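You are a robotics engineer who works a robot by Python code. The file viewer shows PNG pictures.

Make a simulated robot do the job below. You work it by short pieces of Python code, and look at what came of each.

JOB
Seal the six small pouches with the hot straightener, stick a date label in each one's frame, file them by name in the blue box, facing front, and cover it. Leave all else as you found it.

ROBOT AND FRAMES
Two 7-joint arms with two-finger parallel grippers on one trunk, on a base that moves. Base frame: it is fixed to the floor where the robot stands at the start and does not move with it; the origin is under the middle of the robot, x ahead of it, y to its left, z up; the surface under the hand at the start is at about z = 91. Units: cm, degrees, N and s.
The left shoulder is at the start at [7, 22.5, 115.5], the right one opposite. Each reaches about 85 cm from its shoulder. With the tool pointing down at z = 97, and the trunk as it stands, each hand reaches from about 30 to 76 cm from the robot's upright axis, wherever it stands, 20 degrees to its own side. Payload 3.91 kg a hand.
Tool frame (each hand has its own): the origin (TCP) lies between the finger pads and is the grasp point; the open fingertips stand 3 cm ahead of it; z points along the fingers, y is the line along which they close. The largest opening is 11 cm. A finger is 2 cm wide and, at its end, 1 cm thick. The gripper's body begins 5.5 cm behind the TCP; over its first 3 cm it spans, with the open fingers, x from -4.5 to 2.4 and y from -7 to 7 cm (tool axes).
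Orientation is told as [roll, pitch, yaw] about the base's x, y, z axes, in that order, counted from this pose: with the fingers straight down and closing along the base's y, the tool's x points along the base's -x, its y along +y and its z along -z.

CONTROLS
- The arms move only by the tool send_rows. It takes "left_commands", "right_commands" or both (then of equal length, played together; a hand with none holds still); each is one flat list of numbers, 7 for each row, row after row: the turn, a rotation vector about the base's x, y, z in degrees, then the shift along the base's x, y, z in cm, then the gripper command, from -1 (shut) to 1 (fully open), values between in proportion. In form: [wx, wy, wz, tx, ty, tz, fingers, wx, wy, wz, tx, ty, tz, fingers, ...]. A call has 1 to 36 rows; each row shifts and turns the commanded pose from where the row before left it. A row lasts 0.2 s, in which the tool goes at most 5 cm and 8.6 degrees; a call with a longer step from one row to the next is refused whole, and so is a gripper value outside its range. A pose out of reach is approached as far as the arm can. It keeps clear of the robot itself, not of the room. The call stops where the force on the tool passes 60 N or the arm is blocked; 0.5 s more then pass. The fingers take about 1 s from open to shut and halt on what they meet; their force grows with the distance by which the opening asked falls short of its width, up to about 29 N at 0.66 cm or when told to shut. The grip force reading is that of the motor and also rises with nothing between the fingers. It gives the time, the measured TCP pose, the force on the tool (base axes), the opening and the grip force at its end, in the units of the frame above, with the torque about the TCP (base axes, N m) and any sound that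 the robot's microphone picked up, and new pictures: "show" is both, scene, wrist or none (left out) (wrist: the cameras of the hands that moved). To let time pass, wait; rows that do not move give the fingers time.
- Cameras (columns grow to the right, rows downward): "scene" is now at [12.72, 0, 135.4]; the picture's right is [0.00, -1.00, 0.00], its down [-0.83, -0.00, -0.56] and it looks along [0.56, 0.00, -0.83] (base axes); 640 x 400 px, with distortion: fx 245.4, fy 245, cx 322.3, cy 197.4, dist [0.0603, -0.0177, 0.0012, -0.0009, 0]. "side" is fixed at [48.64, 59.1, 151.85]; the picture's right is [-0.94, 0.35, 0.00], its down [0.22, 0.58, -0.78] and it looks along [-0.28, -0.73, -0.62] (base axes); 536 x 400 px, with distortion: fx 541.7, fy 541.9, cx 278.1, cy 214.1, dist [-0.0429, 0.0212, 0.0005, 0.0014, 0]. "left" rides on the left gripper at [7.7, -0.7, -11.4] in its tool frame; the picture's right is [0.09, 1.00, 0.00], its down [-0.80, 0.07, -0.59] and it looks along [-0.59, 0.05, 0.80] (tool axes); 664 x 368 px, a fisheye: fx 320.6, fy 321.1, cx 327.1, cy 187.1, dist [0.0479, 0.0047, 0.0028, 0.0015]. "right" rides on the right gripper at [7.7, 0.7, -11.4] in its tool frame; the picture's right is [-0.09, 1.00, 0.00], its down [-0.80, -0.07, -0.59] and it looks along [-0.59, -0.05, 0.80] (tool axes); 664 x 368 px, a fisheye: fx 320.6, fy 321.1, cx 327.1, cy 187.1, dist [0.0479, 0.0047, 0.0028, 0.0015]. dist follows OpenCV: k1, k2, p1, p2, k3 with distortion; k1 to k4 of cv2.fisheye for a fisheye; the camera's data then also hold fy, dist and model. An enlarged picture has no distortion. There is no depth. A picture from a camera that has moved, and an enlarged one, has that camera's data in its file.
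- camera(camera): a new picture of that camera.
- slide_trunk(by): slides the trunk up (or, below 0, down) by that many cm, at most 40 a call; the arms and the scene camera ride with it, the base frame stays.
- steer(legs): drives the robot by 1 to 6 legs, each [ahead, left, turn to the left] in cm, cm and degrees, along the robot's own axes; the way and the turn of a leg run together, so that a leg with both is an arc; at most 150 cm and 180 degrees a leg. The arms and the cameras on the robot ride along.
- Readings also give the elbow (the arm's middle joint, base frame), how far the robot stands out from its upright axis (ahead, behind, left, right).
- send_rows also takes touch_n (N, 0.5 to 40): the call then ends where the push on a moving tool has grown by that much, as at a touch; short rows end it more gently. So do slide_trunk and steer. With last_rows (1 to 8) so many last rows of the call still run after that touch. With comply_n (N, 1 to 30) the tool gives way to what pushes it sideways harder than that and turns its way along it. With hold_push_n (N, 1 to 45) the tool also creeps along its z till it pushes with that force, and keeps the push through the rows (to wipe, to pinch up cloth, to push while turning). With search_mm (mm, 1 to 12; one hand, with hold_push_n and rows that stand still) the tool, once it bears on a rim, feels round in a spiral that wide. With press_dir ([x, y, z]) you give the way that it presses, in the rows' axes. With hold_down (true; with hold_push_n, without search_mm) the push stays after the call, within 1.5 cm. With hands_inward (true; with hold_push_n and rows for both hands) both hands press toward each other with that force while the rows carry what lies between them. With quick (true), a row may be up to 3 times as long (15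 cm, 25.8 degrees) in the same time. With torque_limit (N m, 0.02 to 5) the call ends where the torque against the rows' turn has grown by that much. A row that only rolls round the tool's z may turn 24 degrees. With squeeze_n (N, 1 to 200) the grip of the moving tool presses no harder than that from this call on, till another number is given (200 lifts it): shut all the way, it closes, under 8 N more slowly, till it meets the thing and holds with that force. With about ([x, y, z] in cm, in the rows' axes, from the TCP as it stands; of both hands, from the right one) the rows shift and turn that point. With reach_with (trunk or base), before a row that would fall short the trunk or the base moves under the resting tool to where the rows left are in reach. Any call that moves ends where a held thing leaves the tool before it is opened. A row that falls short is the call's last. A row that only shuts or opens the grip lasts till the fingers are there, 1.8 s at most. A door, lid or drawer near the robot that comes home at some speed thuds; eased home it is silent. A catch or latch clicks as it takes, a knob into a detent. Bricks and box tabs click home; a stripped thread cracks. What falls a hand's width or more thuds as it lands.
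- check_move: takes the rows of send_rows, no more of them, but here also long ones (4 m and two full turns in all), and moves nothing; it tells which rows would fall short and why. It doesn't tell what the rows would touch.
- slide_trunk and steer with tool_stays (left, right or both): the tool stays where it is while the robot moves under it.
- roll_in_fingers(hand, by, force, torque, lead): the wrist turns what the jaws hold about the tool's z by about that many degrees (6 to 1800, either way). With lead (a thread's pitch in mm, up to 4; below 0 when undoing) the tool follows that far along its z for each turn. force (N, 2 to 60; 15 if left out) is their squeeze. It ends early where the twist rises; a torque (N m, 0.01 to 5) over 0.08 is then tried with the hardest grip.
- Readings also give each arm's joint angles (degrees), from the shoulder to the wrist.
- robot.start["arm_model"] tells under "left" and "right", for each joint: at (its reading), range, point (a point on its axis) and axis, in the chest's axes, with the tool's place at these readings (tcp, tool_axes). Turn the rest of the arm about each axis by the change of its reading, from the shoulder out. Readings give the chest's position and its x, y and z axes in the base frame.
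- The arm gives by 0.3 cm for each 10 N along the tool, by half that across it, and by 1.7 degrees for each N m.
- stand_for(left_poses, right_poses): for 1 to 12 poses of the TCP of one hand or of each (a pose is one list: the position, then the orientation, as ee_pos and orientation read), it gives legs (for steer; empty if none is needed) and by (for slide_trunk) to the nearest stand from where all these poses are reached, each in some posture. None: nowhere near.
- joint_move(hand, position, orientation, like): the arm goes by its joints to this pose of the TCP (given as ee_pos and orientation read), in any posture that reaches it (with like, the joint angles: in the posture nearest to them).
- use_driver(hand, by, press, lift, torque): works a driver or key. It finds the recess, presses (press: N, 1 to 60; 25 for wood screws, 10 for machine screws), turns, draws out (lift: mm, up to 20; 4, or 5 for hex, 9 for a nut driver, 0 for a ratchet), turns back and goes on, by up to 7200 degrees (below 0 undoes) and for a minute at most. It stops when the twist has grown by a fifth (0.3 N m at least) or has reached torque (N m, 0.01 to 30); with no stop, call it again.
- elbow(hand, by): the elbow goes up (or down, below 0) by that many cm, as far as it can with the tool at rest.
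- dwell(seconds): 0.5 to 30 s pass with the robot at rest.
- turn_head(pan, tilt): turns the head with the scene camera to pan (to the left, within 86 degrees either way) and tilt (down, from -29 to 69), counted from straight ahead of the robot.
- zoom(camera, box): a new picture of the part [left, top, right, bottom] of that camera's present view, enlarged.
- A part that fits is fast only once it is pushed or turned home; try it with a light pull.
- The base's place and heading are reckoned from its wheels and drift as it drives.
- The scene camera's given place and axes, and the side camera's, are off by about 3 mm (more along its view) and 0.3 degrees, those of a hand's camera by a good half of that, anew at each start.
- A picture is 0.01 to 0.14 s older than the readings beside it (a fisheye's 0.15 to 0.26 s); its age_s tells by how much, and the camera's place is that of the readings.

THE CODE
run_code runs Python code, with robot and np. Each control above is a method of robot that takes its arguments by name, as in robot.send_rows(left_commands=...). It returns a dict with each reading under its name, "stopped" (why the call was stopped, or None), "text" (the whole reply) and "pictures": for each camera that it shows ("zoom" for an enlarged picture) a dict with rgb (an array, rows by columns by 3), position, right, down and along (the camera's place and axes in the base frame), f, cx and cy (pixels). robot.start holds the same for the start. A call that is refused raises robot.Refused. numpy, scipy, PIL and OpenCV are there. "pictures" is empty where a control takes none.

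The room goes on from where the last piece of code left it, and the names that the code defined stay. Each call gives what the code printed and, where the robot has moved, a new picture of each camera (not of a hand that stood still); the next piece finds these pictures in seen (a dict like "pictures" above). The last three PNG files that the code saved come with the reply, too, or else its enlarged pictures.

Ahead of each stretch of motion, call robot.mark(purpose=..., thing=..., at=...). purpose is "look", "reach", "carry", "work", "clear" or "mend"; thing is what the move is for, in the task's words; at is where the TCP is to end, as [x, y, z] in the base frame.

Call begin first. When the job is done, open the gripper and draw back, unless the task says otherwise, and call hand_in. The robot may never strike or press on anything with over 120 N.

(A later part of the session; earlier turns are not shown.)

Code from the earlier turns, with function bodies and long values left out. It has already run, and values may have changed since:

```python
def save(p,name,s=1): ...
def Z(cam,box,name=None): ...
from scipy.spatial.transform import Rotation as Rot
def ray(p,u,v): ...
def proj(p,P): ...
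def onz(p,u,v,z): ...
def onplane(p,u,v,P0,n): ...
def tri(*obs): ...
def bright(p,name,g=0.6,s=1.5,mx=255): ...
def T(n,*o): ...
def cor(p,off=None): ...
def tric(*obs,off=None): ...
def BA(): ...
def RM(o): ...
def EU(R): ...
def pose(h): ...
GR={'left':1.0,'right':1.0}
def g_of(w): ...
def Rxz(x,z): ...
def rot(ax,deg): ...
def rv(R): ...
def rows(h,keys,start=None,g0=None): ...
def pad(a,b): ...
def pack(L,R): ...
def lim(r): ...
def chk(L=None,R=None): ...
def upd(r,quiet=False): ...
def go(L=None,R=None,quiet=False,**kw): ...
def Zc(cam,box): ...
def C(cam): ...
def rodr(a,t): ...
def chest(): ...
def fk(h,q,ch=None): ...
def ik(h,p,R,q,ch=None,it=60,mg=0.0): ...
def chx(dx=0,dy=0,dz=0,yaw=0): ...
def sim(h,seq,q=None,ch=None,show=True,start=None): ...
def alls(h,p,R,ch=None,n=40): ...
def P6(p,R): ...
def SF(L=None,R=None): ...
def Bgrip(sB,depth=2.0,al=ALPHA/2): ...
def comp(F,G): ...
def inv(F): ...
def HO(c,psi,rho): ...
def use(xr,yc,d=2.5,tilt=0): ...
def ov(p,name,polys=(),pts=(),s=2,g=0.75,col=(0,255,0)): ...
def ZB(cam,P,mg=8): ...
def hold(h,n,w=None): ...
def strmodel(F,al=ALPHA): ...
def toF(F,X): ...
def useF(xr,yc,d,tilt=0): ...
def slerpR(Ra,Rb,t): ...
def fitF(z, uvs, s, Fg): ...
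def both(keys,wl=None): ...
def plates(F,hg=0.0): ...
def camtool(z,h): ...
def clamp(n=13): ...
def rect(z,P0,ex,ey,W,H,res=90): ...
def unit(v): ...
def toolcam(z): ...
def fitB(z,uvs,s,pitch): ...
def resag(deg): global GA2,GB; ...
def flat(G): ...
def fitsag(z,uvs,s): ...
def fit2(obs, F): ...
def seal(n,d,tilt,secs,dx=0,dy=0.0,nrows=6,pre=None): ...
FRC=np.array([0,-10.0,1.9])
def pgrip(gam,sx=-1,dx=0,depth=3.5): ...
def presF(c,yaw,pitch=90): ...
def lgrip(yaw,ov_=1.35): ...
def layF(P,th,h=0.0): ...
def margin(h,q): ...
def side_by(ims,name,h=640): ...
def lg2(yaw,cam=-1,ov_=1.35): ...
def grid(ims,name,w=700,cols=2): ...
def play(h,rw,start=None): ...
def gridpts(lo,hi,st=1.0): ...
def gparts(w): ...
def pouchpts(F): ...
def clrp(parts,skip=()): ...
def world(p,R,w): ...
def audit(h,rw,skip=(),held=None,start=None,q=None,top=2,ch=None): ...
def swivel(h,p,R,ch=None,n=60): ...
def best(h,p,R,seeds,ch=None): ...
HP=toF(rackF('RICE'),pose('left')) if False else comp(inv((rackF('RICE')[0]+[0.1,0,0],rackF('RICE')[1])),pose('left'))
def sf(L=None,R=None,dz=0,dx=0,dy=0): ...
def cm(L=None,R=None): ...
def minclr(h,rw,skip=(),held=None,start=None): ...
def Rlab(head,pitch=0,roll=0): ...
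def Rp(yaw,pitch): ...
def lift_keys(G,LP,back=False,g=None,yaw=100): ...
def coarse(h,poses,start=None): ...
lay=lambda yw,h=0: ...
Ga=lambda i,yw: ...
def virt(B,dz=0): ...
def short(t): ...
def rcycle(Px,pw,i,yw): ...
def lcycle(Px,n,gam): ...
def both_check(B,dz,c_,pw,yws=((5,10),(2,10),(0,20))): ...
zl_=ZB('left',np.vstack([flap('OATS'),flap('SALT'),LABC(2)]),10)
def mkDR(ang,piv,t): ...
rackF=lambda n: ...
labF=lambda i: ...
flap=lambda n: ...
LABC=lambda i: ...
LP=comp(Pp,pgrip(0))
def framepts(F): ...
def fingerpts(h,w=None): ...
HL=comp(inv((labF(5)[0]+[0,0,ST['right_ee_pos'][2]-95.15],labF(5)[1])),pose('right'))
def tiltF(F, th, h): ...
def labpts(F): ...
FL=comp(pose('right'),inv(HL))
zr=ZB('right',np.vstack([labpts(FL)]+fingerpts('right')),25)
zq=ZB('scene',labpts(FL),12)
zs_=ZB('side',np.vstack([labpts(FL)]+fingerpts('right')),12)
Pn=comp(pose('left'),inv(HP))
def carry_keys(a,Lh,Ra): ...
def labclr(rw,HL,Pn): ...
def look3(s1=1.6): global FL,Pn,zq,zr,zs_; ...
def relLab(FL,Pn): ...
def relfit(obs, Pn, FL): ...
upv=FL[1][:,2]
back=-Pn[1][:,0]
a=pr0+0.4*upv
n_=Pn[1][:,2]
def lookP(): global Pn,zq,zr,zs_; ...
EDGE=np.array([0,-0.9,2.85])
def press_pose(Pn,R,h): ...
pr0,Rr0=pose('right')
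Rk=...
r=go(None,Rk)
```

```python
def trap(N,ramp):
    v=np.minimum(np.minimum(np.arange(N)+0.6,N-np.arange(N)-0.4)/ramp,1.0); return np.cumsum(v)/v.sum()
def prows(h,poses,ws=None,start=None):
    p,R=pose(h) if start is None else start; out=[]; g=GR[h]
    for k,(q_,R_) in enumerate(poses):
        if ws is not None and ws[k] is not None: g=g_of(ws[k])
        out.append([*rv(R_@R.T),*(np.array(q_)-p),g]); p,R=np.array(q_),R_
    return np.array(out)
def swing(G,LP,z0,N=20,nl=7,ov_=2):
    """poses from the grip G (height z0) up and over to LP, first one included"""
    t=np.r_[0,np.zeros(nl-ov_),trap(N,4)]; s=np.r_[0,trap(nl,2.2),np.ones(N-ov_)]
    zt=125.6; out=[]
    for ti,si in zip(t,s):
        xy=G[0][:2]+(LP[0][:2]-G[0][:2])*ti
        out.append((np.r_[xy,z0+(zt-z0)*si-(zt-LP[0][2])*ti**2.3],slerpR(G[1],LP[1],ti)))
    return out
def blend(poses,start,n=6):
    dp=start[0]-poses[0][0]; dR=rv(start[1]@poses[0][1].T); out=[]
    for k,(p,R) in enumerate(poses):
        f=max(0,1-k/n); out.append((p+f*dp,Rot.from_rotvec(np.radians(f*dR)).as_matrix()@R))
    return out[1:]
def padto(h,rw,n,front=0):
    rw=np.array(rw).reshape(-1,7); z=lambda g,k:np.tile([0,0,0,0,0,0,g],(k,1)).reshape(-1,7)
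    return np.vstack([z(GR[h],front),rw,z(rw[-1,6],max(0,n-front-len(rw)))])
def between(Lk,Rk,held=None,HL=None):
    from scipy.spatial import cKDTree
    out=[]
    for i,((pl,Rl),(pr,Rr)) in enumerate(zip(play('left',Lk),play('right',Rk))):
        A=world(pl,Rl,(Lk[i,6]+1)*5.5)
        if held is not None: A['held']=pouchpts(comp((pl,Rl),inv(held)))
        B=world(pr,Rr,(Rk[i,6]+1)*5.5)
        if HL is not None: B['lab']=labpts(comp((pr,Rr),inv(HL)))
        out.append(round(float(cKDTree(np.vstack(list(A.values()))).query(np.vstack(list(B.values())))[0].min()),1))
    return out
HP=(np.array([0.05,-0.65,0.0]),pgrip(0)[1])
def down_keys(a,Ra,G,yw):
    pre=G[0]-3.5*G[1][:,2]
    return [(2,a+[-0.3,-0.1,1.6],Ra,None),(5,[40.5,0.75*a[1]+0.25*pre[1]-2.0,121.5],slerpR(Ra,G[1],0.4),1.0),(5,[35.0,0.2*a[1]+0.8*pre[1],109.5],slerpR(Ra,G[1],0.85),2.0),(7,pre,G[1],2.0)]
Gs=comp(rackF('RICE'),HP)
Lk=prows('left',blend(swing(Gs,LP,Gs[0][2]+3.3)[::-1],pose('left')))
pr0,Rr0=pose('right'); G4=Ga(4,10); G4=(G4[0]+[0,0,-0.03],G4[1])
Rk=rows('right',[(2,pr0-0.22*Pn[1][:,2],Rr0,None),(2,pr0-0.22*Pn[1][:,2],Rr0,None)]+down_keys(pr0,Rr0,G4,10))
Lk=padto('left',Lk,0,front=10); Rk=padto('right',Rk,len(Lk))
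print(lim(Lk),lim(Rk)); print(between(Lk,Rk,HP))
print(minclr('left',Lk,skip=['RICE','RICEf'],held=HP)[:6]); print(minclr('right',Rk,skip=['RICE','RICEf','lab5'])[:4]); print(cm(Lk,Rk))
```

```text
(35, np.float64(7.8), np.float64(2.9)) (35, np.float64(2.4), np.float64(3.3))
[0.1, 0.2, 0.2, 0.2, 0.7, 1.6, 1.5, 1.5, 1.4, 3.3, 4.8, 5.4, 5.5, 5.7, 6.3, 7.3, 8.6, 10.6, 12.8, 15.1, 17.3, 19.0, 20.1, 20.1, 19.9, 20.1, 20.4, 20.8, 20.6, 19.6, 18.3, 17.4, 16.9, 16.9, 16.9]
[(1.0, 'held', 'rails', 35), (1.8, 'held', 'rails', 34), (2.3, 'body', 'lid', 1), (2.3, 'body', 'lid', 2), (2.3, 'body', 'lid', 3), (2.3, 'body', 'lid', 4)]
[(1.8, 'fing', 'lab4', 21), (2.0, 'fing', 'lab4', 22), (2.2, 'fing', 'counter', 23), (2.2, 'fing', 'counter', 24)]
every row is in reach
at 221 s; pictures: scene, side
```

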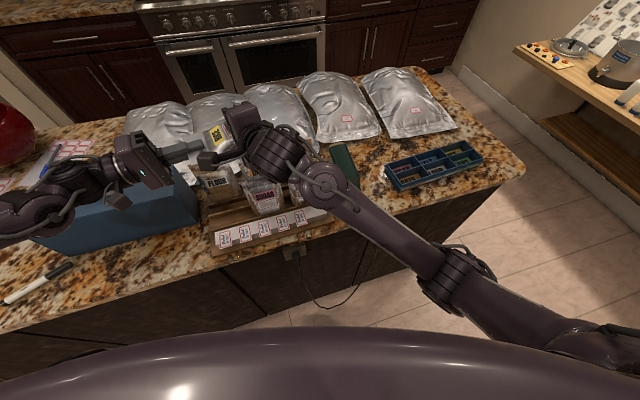

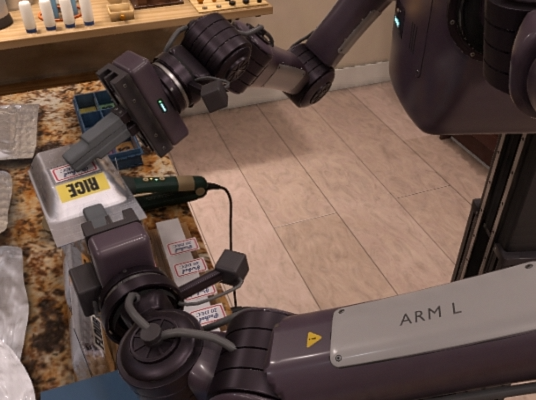

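```python
sl=(np.array([50.5,14.19,117.05]),RM([-90.05,0.12,9.85]))
Lk=prows('left',blend(swing(Gs,LP,Gs[0][2]+3.3)[::-1],sl),start=sl)
Lk=padto('left',Lk,0,front=10)
robot.mark(purpose='carry',thing='RICE pouch',at=list(np.round(Gs[0],1)))
r=go(Lk,Rk); print(r.get('heard'))
def railpts(n):
    F=rackF(n); return [F[0]+np.array([[-6,-13.95,s*2.075],[6,-13.95,s*2.075]])@F[1].T for s in (1,-1)]
def botpts(F): return F[0]+np.array([[-2.7,-16.25,1.9],[2.7,-16.25,1.9],[4.58,-16.25,0],[2.7,-16.25,-1.9],[-2.7,-16.25,-1.9],[-4.58,-16.25,0],[-2.7,-16.25,1.9]])@F[1].T
def lookIns(n):
    global zl_,zq,zs_,Pn
    Pn=comp(pose('left'),inv(HP)); pts=np.vstack([botpts(Pn),framepts(Pn)])
    zl_=ZB('left',pts,22); ov(zl_,'a.png',polys=railpts(n)+[botpts(Pn)],s=1.6)
    zq=ZB('scene',pts,10); ov(zq,'b.png',polys=railpts(n)+[botpts(Pn)],s=2)
    zs_=ZB('side',pts,18); ov(zs_,'c.png',s=2)
    X=comp(inv(rackF(n)),Pn); print('bottom in slot frame',X[0]+X[1]@[0,-16.25,0]+[0,16.25,0],rv(X[1]))
lookIns('RICE')
```

```text
t 228.8 stopped: None
  left [47.02, 13.67, 110.8] [-0.2, -0.2, -89.5] F [-0.2, -0.5, -1.4] M [-0.01, 0.02, 0.02] w 0.07 gf 28.3 q [126.7, 48.5, -132.6, 108.3, -69.7, 18.2, 72.7]
  right [32.42, -6.12, 95.0] [89.7, -0.1, -79.9] F [-0.3, 0.0, -1.1] M [-0.03, 0.02, 0.01] w 1.98 gf 0.0 q [21.8, 27.1, -103.4, 94.3, 68.9, -6.0, 120.0]
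  > left joints allow a turn about the tool's z of: [240.0, -100.0]
  > right joints allow a turn about the tool's z of: [100.0, -300.0]
None
bottom in slot frame [0.   3.2  0.07] [-0.2  0.2  0.2]
at 229 s; pictures: scene, right, left, side, a.png, b.png, c.png
```

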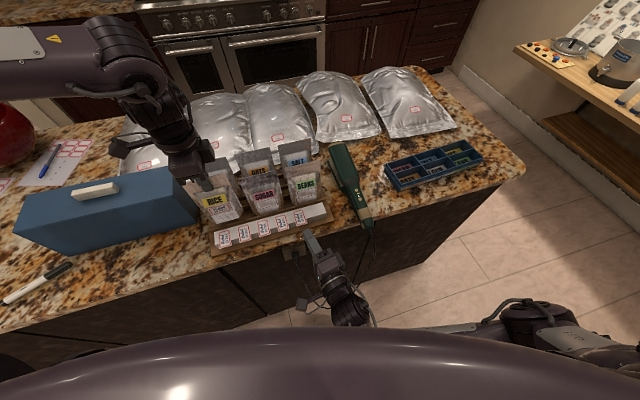

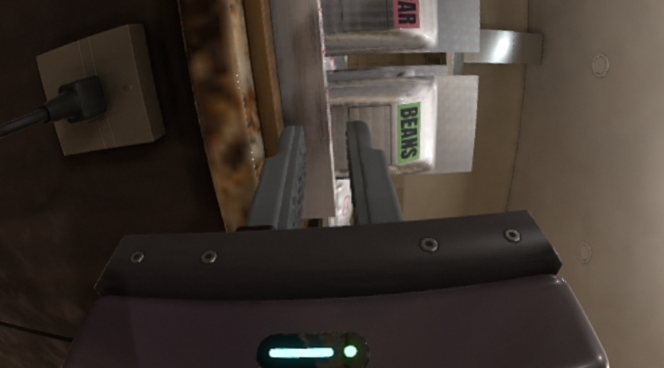

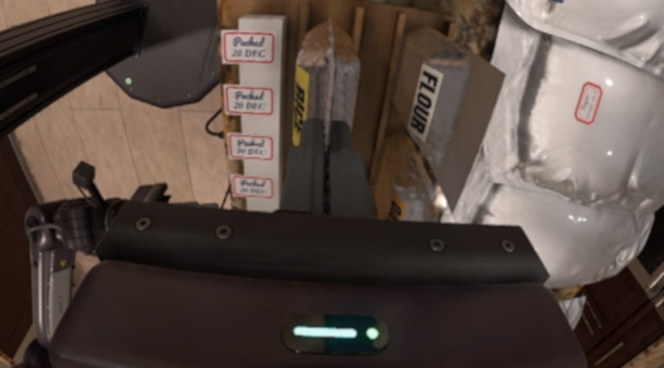

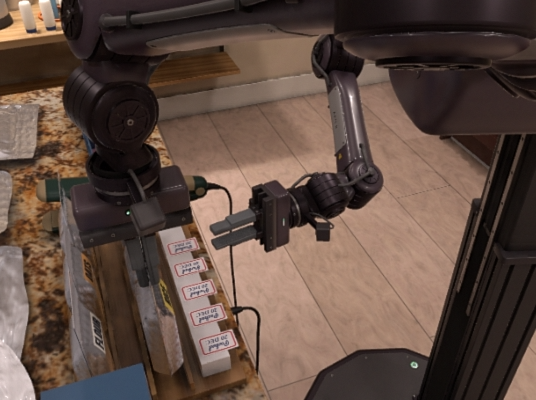

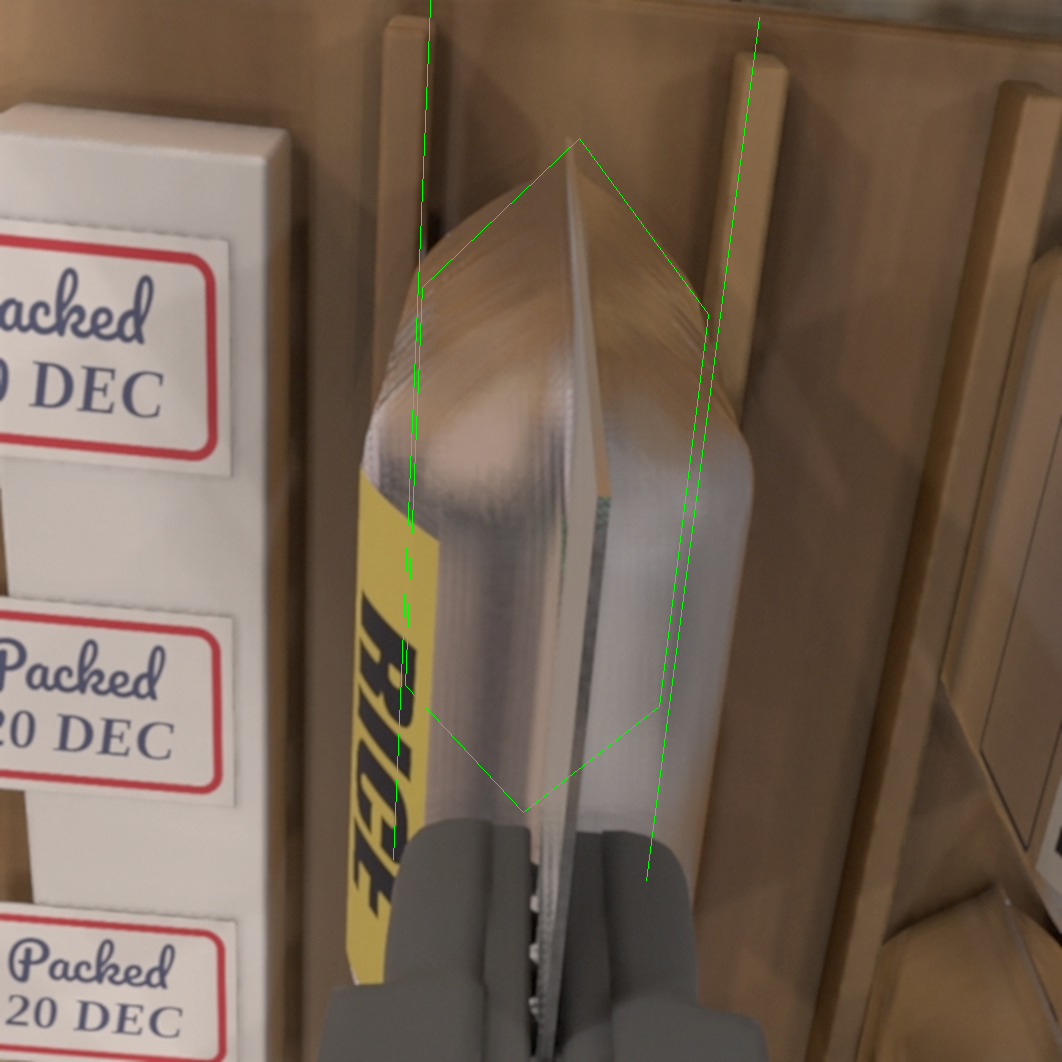

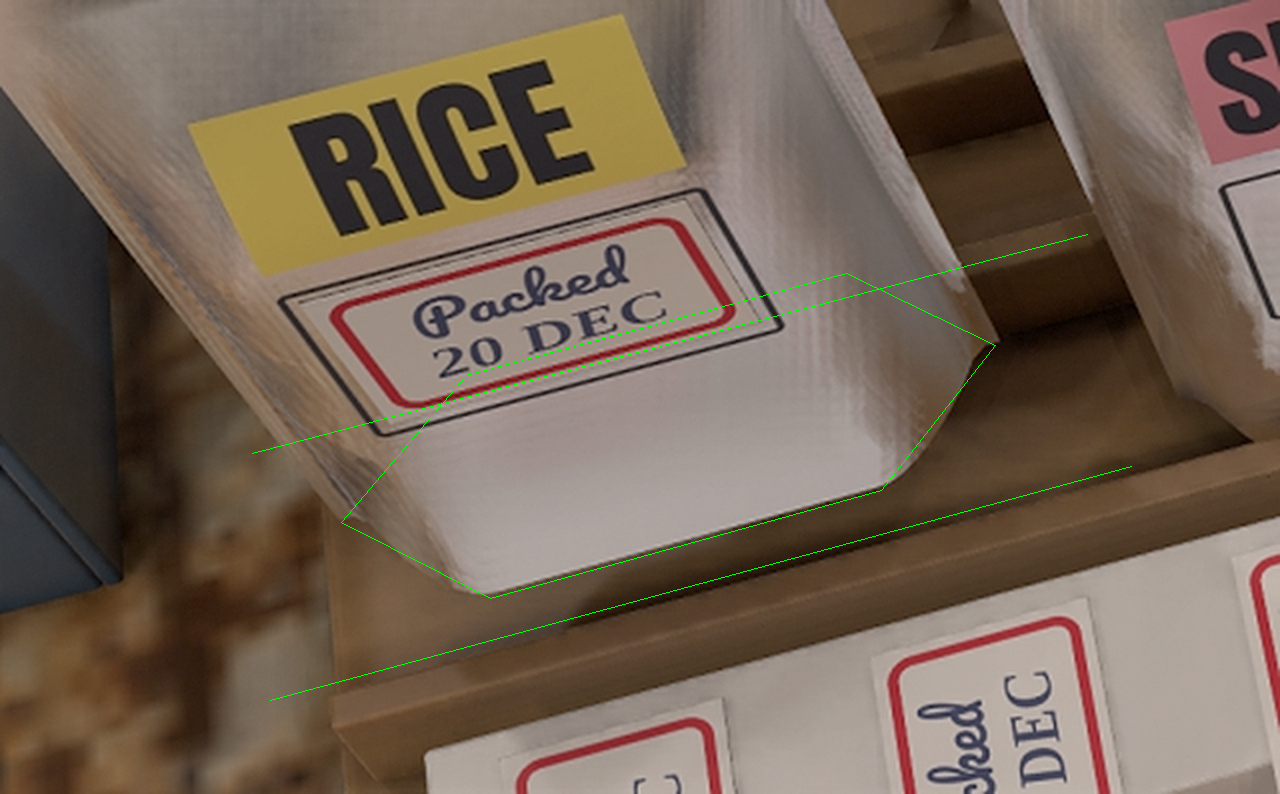

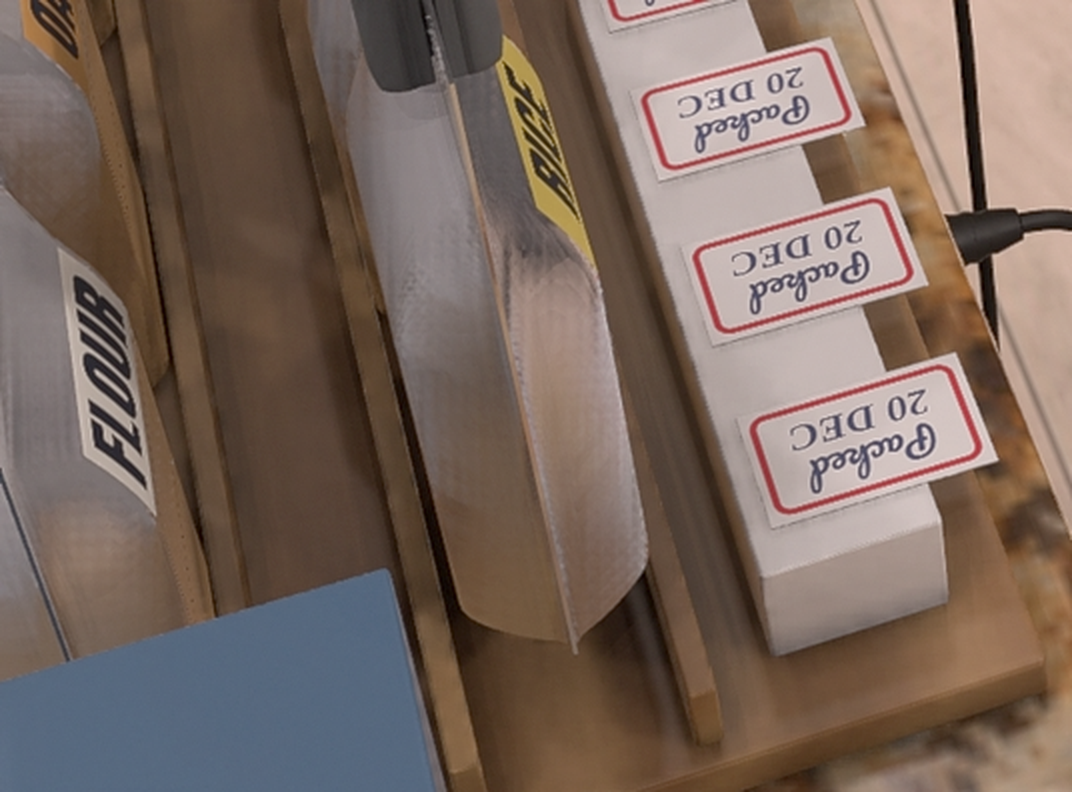

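```python
pl,Rl=pose('left')
tg=np.array([pl[0]+0.1,pl[1],107.58])
Lk=rows('left',[(2,[tg[0],tg[1],109.9],Rl,None),(4,tg,Rl,None)])
r=go(Lk,None,touch_n=4)
def lookLab(i):
    global zr
    zr=ZB('right',np.vstack([LABC(i)]+fingerpts('right')),25); ov(zr,'a.png',polys=[LABC(i)[[0,1,2,3,0]]]+fingerpts('right'),s=1.6)
lookLab(4)
zl_=ZB('left',np.vstack([flap('RICE'),flap('SUGAR')]),25); ov(zl_,'b.png',polys=[flap('SUGAR'),flap('BEANS')],s=1.6)
```

```text
t 230.5 stopped: None
  left [47.04, 13.63, 107.75] [-0.2, -0.3, -89.6] F [0.3, 0.6, -1.1] M [-0.01, 0.0, 0.01] w 0.07 gf 29.4 q [119.8, 49.5, -129.6, 107.1, -68.9, 13.6, 72.0]
  right [32.44, -6.13, 94.97] [89.7, -0.1, -79.9] F [0.4, 0.4, -0.5] M [-0.01, -0.02, 0.02] w 1.98 gf 0.1 q [21.8, 27.1, -103.4, 94.1, 68.9, -6.0, 120.1]
  > left joints allow a turn about the tool's z of: [250.0, -100.0]
at 230 s; pictures: scene, left, side, a.png, b.png
```

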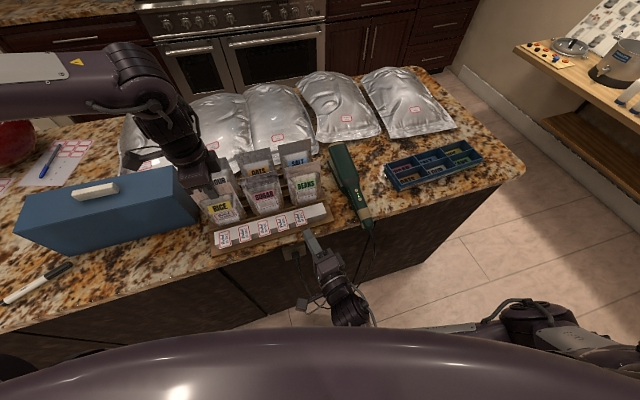

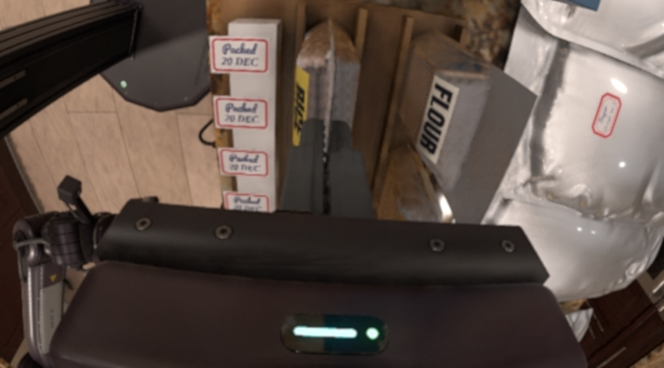

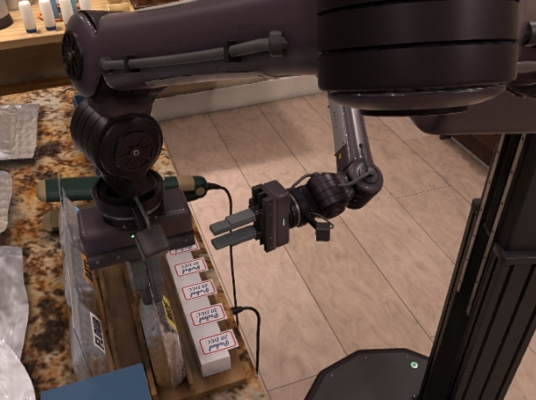

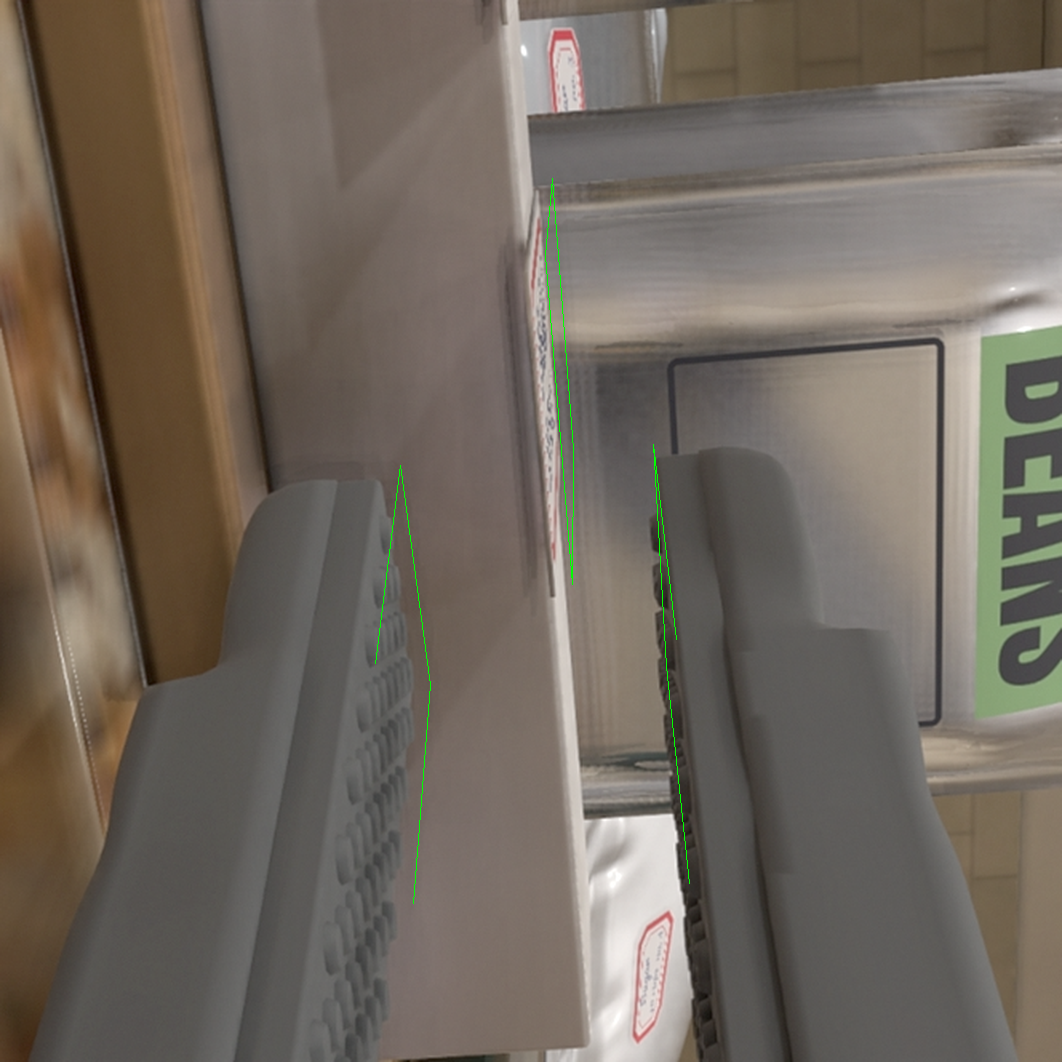

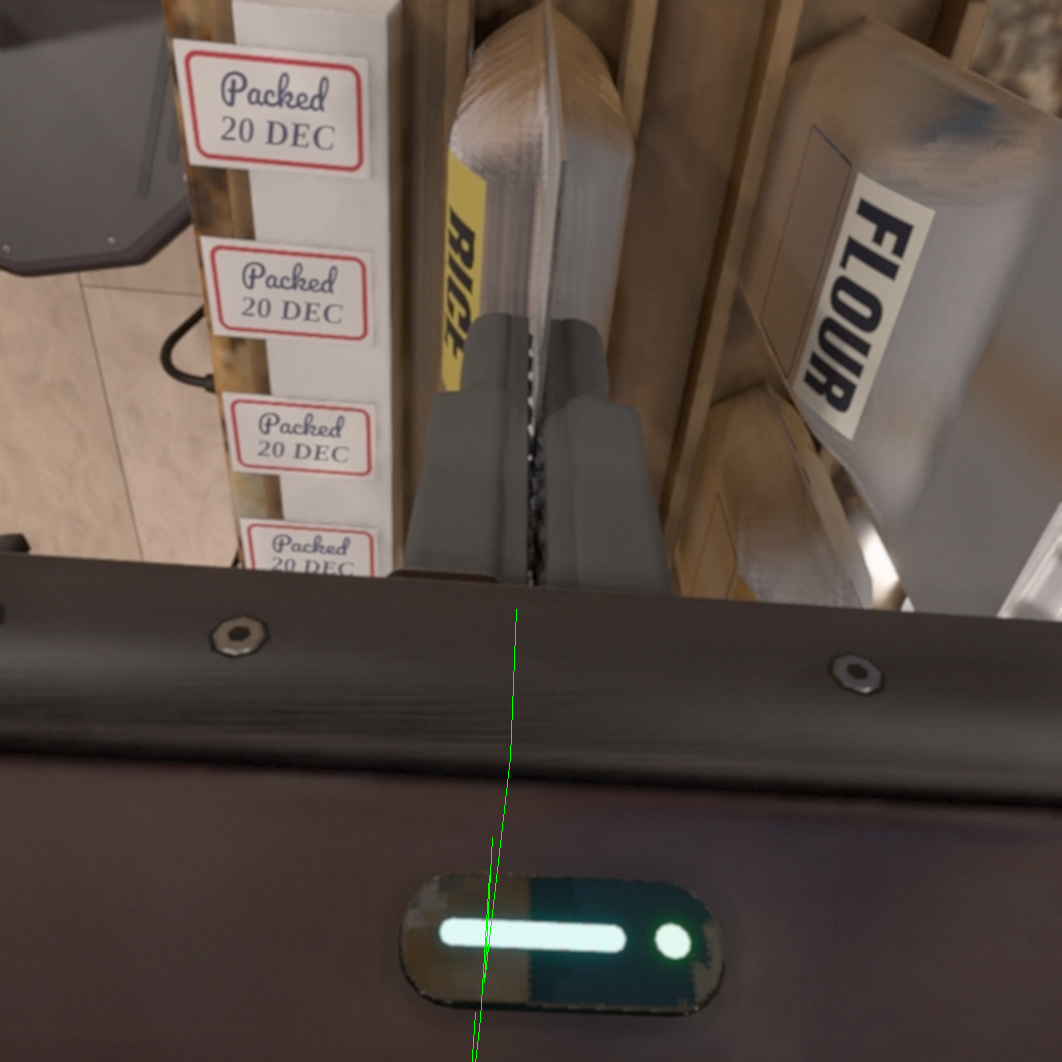

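```python
def next_pick(n,i,yw,dzr,rowchange=False,dx=0.0,dyr=-0.05):
    pl,Rl=pose('left'); G=comp(rackF(n),pgrip(0)); G=(G[0]+[dx,0,-0.1],G[1])
    if rowchange:
        keys=[(1,pl,Rl,2.6),(3,pl+[0.1*(G[0][0]-pl[0]),0,5.5],Rl,2.6),(4,G[0]+[-0.1*(G[0][0]-pl[0]),0,5.5],G[1],2.6),(4,G[0],G[1],2.0)]
    else:
        keys=[(1,pl,Rl,2.6),(4,(pl+G[0])/2+[0,0,1.2],slerpR(Rl,G[1],0.5),2.6),(4,G[0],G[1],2.0)]
    Lk=rows('left',keys[:1]); Lk=np.vstack([Lk,rows('left',keys[1:],g0=g_of(2.6))])
    pr,Rr=pose('right'); Gr=Ga(i,yw); tgt=np.array([Gr[0][0],Gr[0][1]+dyr,pr[2]+dzr])
    Rk=rows('right',[(5,tgt,Gr[1],1.6)]); Rk=padto('right',Rk,len(Lk),front=len(Lk)-5)
    sh=np.array([[0,0,0,0,0,0,-1.0]])
    return np.vstack([Lk,sh]),np.vstack([Rk,sh]),G
Lk,Rk,G=next_pick('SUGAR',4,10,0.13,dx=0.05)
print(lim(Lk),lim(Rk),short(cm(Lk,Rk))); print(minclr('left',Lk[1:-1],skip=['RICEf','SUGARf'])[:3]); print(between(Lk,Rk)); print(Lk)
```

```text
(10, np.float64(0.1), np.float64(1.7)) (10, np.float64(0.1), np.float64(0.9)) OK
[(0.5, 'fing', 'SUGAR', 8), (0.7, 'fing', 'SUGAR', 7), (0.8, 'fing', 'RICE', 1)]
[21.2, 20.5, 19.5, 18.5, 17.2, 15.6, 13.8, 12.3, 11.5, 12.6]
[[ 0.    0.    0.    0.    0.    0.   -0.53]
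 [ 0.03 -0.02 -0.01  0.01 -0.96  0.25 -0.53]
 [ 0.04 -0.03 -0.01  0.02 -1.44  0.39 -0.53]
 [ 0.04 -0.03 -0.01  0.02 -1.63  0.35 -0.53]
 [ 0.04 -0.03 -0.01  0.02 -1.54  0.16 -0.53]
 [ 0.04 -0.03 -0.01  0.02 -1.58 -0.18 -0.55]
 [ 0.05 -0.03 -0.02  0.02 -1.7  -0.4  -0.58]
 [ 0.04 -0.03 -0.01  0.02 -1.45 -0.42 -0.61]
 [ 0.02 -0.02 -0.01  0.01 -0.84 -0.25 -0.64]
 [ 0.    0.    0.    0.    0.    0.   -1.  ]]
at 230 s; pictures: scene, side
```

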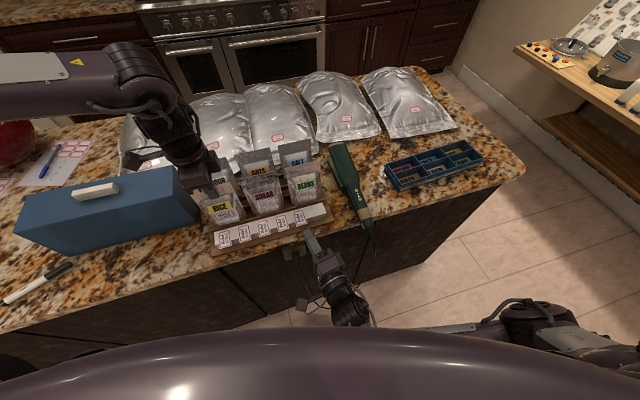

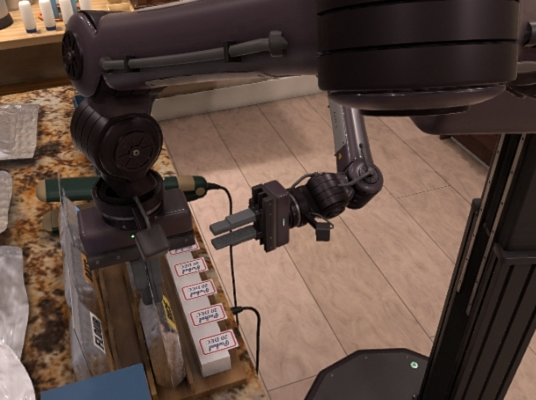

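```python
robot.mark(purpose='reach',thing='SUGAR pouch',at=list(np.round(G[0],1)))
r=go(Lk,Rk)
def lookPick(n,i):
    global zq,zs_,zq2
    zq=ZB('scene',np.vstack([flap(n),framepts(rackF(n))]),14); ov(zq,'a.png',polys=[flap(n),framepts(rackF(n))],s=2)
    zq2=ZB('scene',LABC(i),12); ov(zq2,'b.png',polys=[LABC(i)[[0,1,2,3,0]]]+fingerpts('right'),s=1.5)
lookPick('SUGAR',4)
```

```text
t 234.4 stopped: None
  left [47.49, 2.39, 107.67] [-0.3, 0.0, -89.9] F [-2.5, -1.2, -0.6] M [-0.09, 0.24, 0.0] w 0.07 gf 29.3 q [112.6, 31.1, -122.3, 96.9, -67.7, 16.8, 81.8]
  right [36.08, -5.78, 94.97] [90.4, 0.2, -79.9] F [-0.5, 0.5, 0.3] M [0.0, 0.04, 0.0] w 0.0 gf 24.4 q [23.6, 24.0, -100.2, 89.4, 65.0, -6.8, 123.1]
  > left joints allow a turn about the tool's z of: [260.0, -90.0]
  > right joints allow a turn about the tool's z of: [100.0, -300.0]
at 234 s; pictures: scene, right, left, side, a.png, b.png
```

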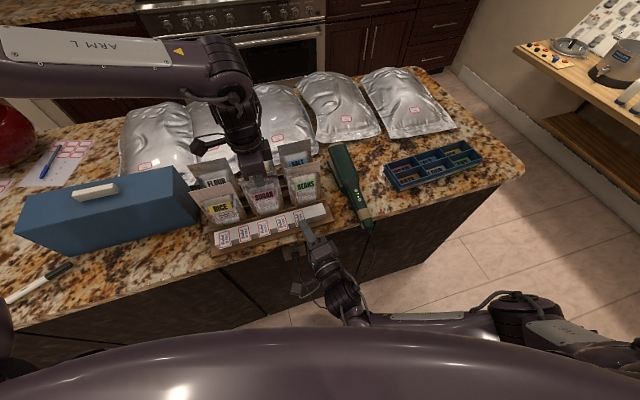

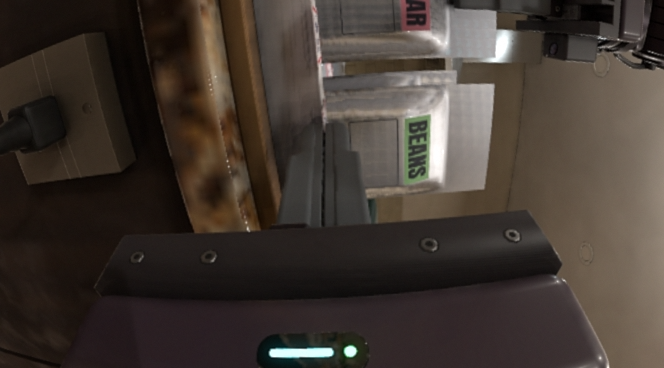

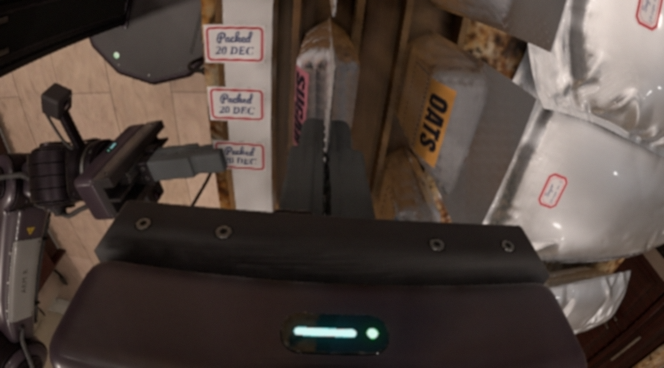

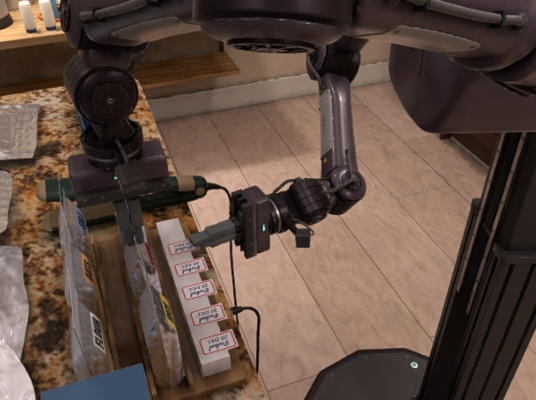

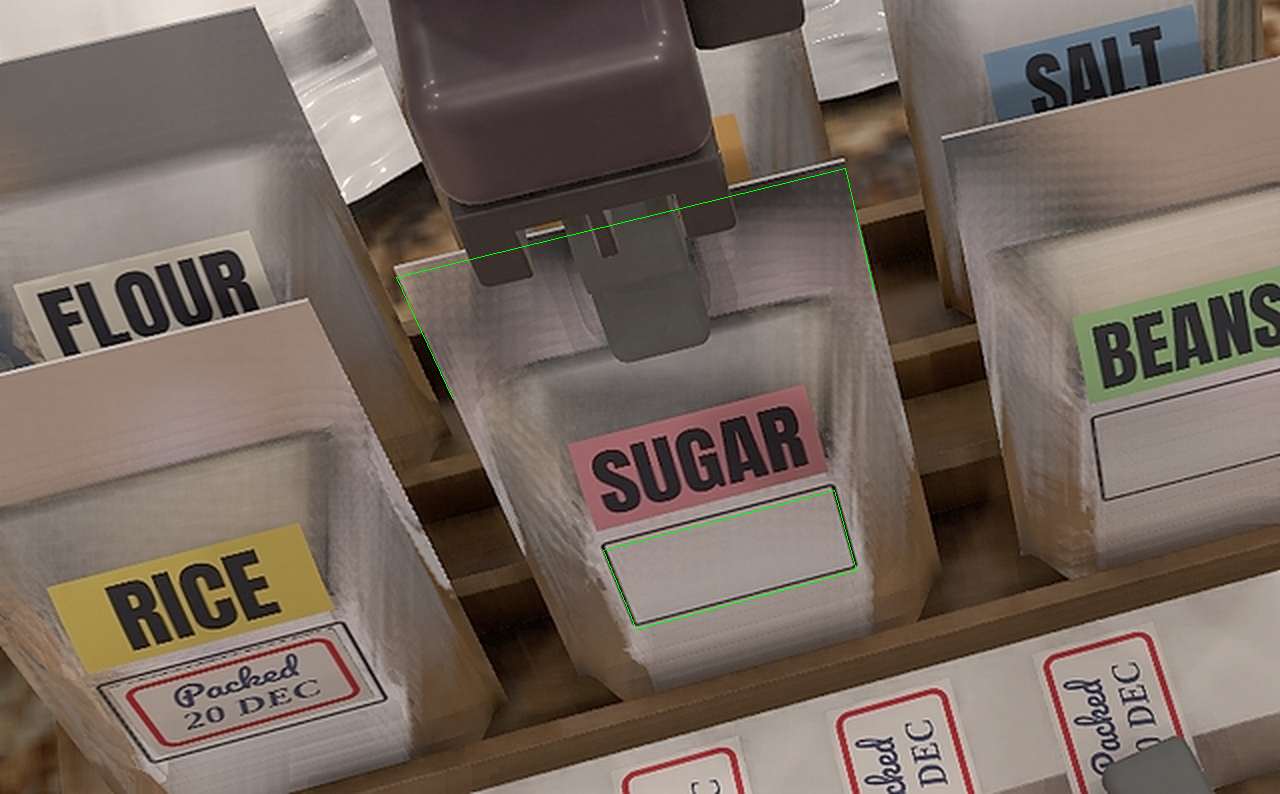

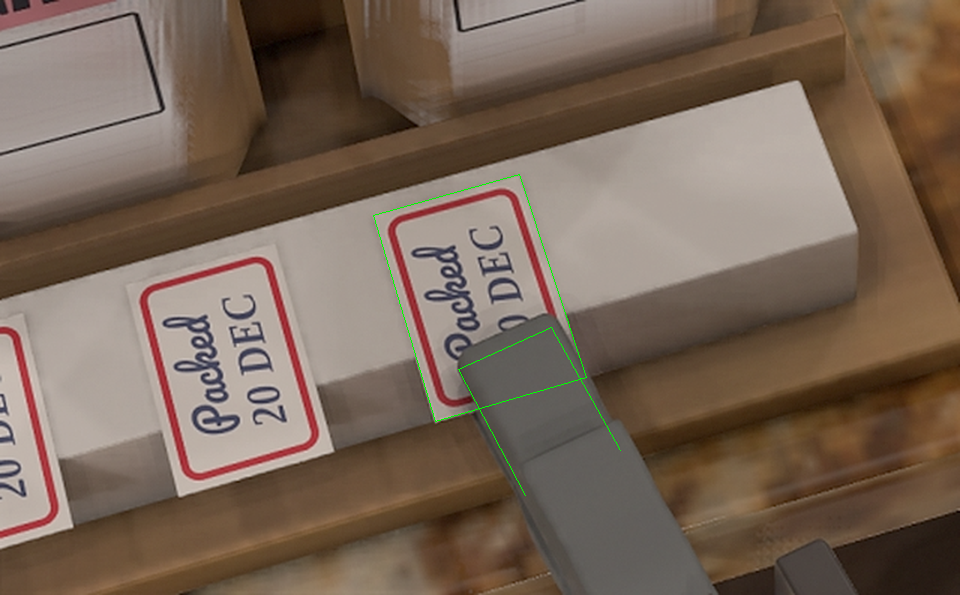

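```python
def plan_up(n,i,yw,dx=0.0,front=9,pw=100):
    global HP,HL,LPn
    pl,Rl=pose('left'); X=comp(inv(rackF(n)),(pl,Rl)); HP=(np.array([X[0][0],X[0][1],0.0]),pgrip(0)[1])
    Px=presF([52,5,119],pw); LPn=comp(Px,HP)
    G=(pl+[dx,0,0],comp(rackF(n),HP)[1])
    Lk=prows('left',blend(swing(G,LPn,pl[2]),(pl,Rl),n=1.5))
    pr,Rr=pose('right'); F=labF(i); HL=comp(inv((np.r_[F[0][:2],pr[2]],F[1])),(pr,Rr)); HL=(HL[0],lg2(yw,1)[1])
    FL=comp((pr,Rr),inv(HL)); k1=comp(tiltF(FL,5,0.15),HL); k2=comp(tiltF(FL,6,3.0),HL)
    Lh=comp(layF(Px,20,0.8),HL)
    Rk=rows('right',[(3,k1[0],k1[1],None),(2,k2[0],k2[1],None)]+carry_keys(k2[0],Lh,k2[1]))
    Rk=padto('right',Rk,0,front=front); Lk=padto('left',Lk,len(Rk))
    b=between(Lk,Rk,HP,HL); cl=minclr('left',Lk[2:],skip=[n,n+'f','rails','rack'],held=HP,start=play('left',Lk)[1]); cr=minclr('right',Rk[front+4:],skip=[n,n+'f']+['lab%d'%k for k in range(i,6)],start=play('right',Rk)[front+3])
    t=cm(Lk,Rk)
    print('HP',HP[0],'HL',HL[0],lim(Lk),lim(Rk)); print(b); print(cl[:2],cr[:2],short(t))
    ok=t.startswith('every') and min(b[:-3])>1.5 and cl[0][0]>0.9 and cr[0][0]>1.0
    return Lk,Rk,Lh,ok
Lk,Rk,Lh,ok=plan_up('SUGAR',4,10,dx=-0.2)
if ok:
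    robot.mark(purpose='carry',thing='date label',at=list(np.round(Lh[0],1)))
    r=go(Lk,Rk); look3(); print(relLab(FL,Pn))
```

```text
HP [ 0.1  -0.58  0.  ] HL [-4.15 -0.71  0.  ] (31, np.float64(7.8), np.float64(3.6)) (31, np.float64(2.3), np.float64(3.2))
[3.2, 3.2, 5.2, 8.4, 11.8, 14.3, 15.5, 15.7, 16.1, 16.2, 15.2, 14.2, 13.2, 12.0, 11.1, 9.0, 6.9, 4.9, 3.5, 1.9, 1.6, 1.5, 1.8, 2.3, 2.3, 2.2, 2.2, 2.1, 1.9, 1.2, 0.8]
[(1.7, 'held', 'RICE', 1), (1.7, 'held', 'RICE', 2)] [(2.3, 'fing', 'bar', 1), (4.3, 'fing', 'bar', 2)] OK
at 234 s; pictures: scene, side
```

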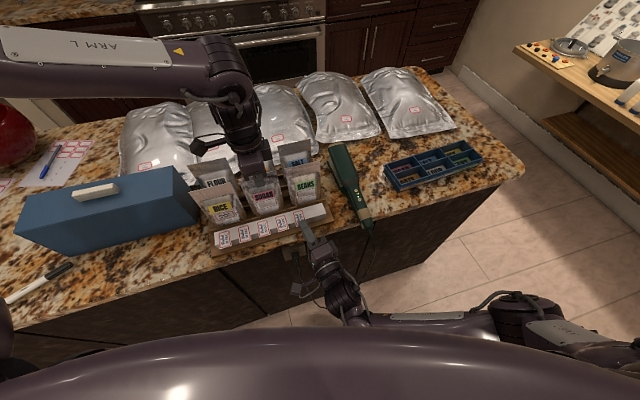

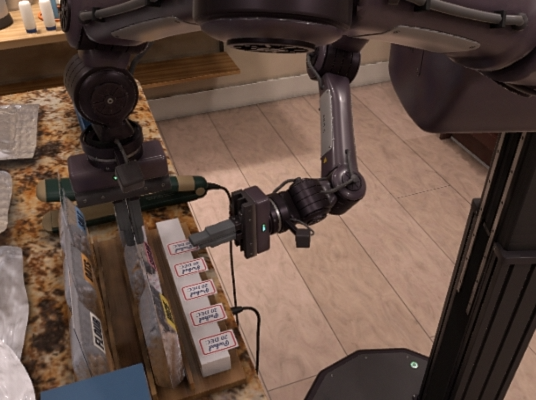

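```python
Lk,Rk,Lh,ok=plan_up('SUGAR',4,10,dx=-0.2,front=12)
if ok:
    robot.mark(purpose='carry',thing='date label',at=list(np.round(Lh[0],1)))
    r=go(Lk,Rk); look3(); print(relLab(FL,Pn))
```

```text
HP [ 0.1  -0.58  0.  ] HL [-4.15 -0.71  0.  ] (34, np.float64(7.8), np.float64(3.6)) (34, np.float64(2.3), np.float64(3.2))
[3.2, 3.2, 5.2, 8.4, 11.8, 14.3, 15.5, 15.7, 16.1, 16.2, 15.9, 15.3, 14.8, 14.4, 14.2, 14.0, 13.5, 12.3, 10.8, 9.0, 7.4, 6.2, 4.8, 3.8, 3.0, 2.3, 2.3, 2.3, 2.2, 2.2, 2.1, 1.9, 1.2, 0.8]
[(1.7, 'held', 'RICE', 1), (1.7, 'held', 'RICE', 2)] [(2.3, 'fing', 'bar', 1), (4.3, 'fing', 'bar', 2)] OK
t 242.3 stopped: None
  left [50.48, 14.33, 117.06] [-89.4, -0.1, 10.1] F [-0.1, 1.6, -2.3] M [0.17, 0.01, 0.05] w 0.07 gf 29.1 q [82.9, 88.9, -114.3, 104.7, 21.0, 47.5, 167.4]
  right [48.54, 3.68, 121.95] [70.2, 3.5, -70.1] F [0.8, -0.3, 0.1] M [0.0, -0.03, 0.03] w 0.0 gf 24.8 q [29.4, -0.1, -50.7, 109.7, -1.1, -60.3, 118.2]
  > left joints allow a turn about the tool's z of: [340.0, 0.0]
  > right joints allow a turn about the tool's z of: [20.0, -320.0]
(array([2.47, 0.06, 0.83]), array([-0.58, 20.2 ,  0.3 ]))
at 242 s; pictures: scene, right, left, side, a.png, b.png, c.png
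```

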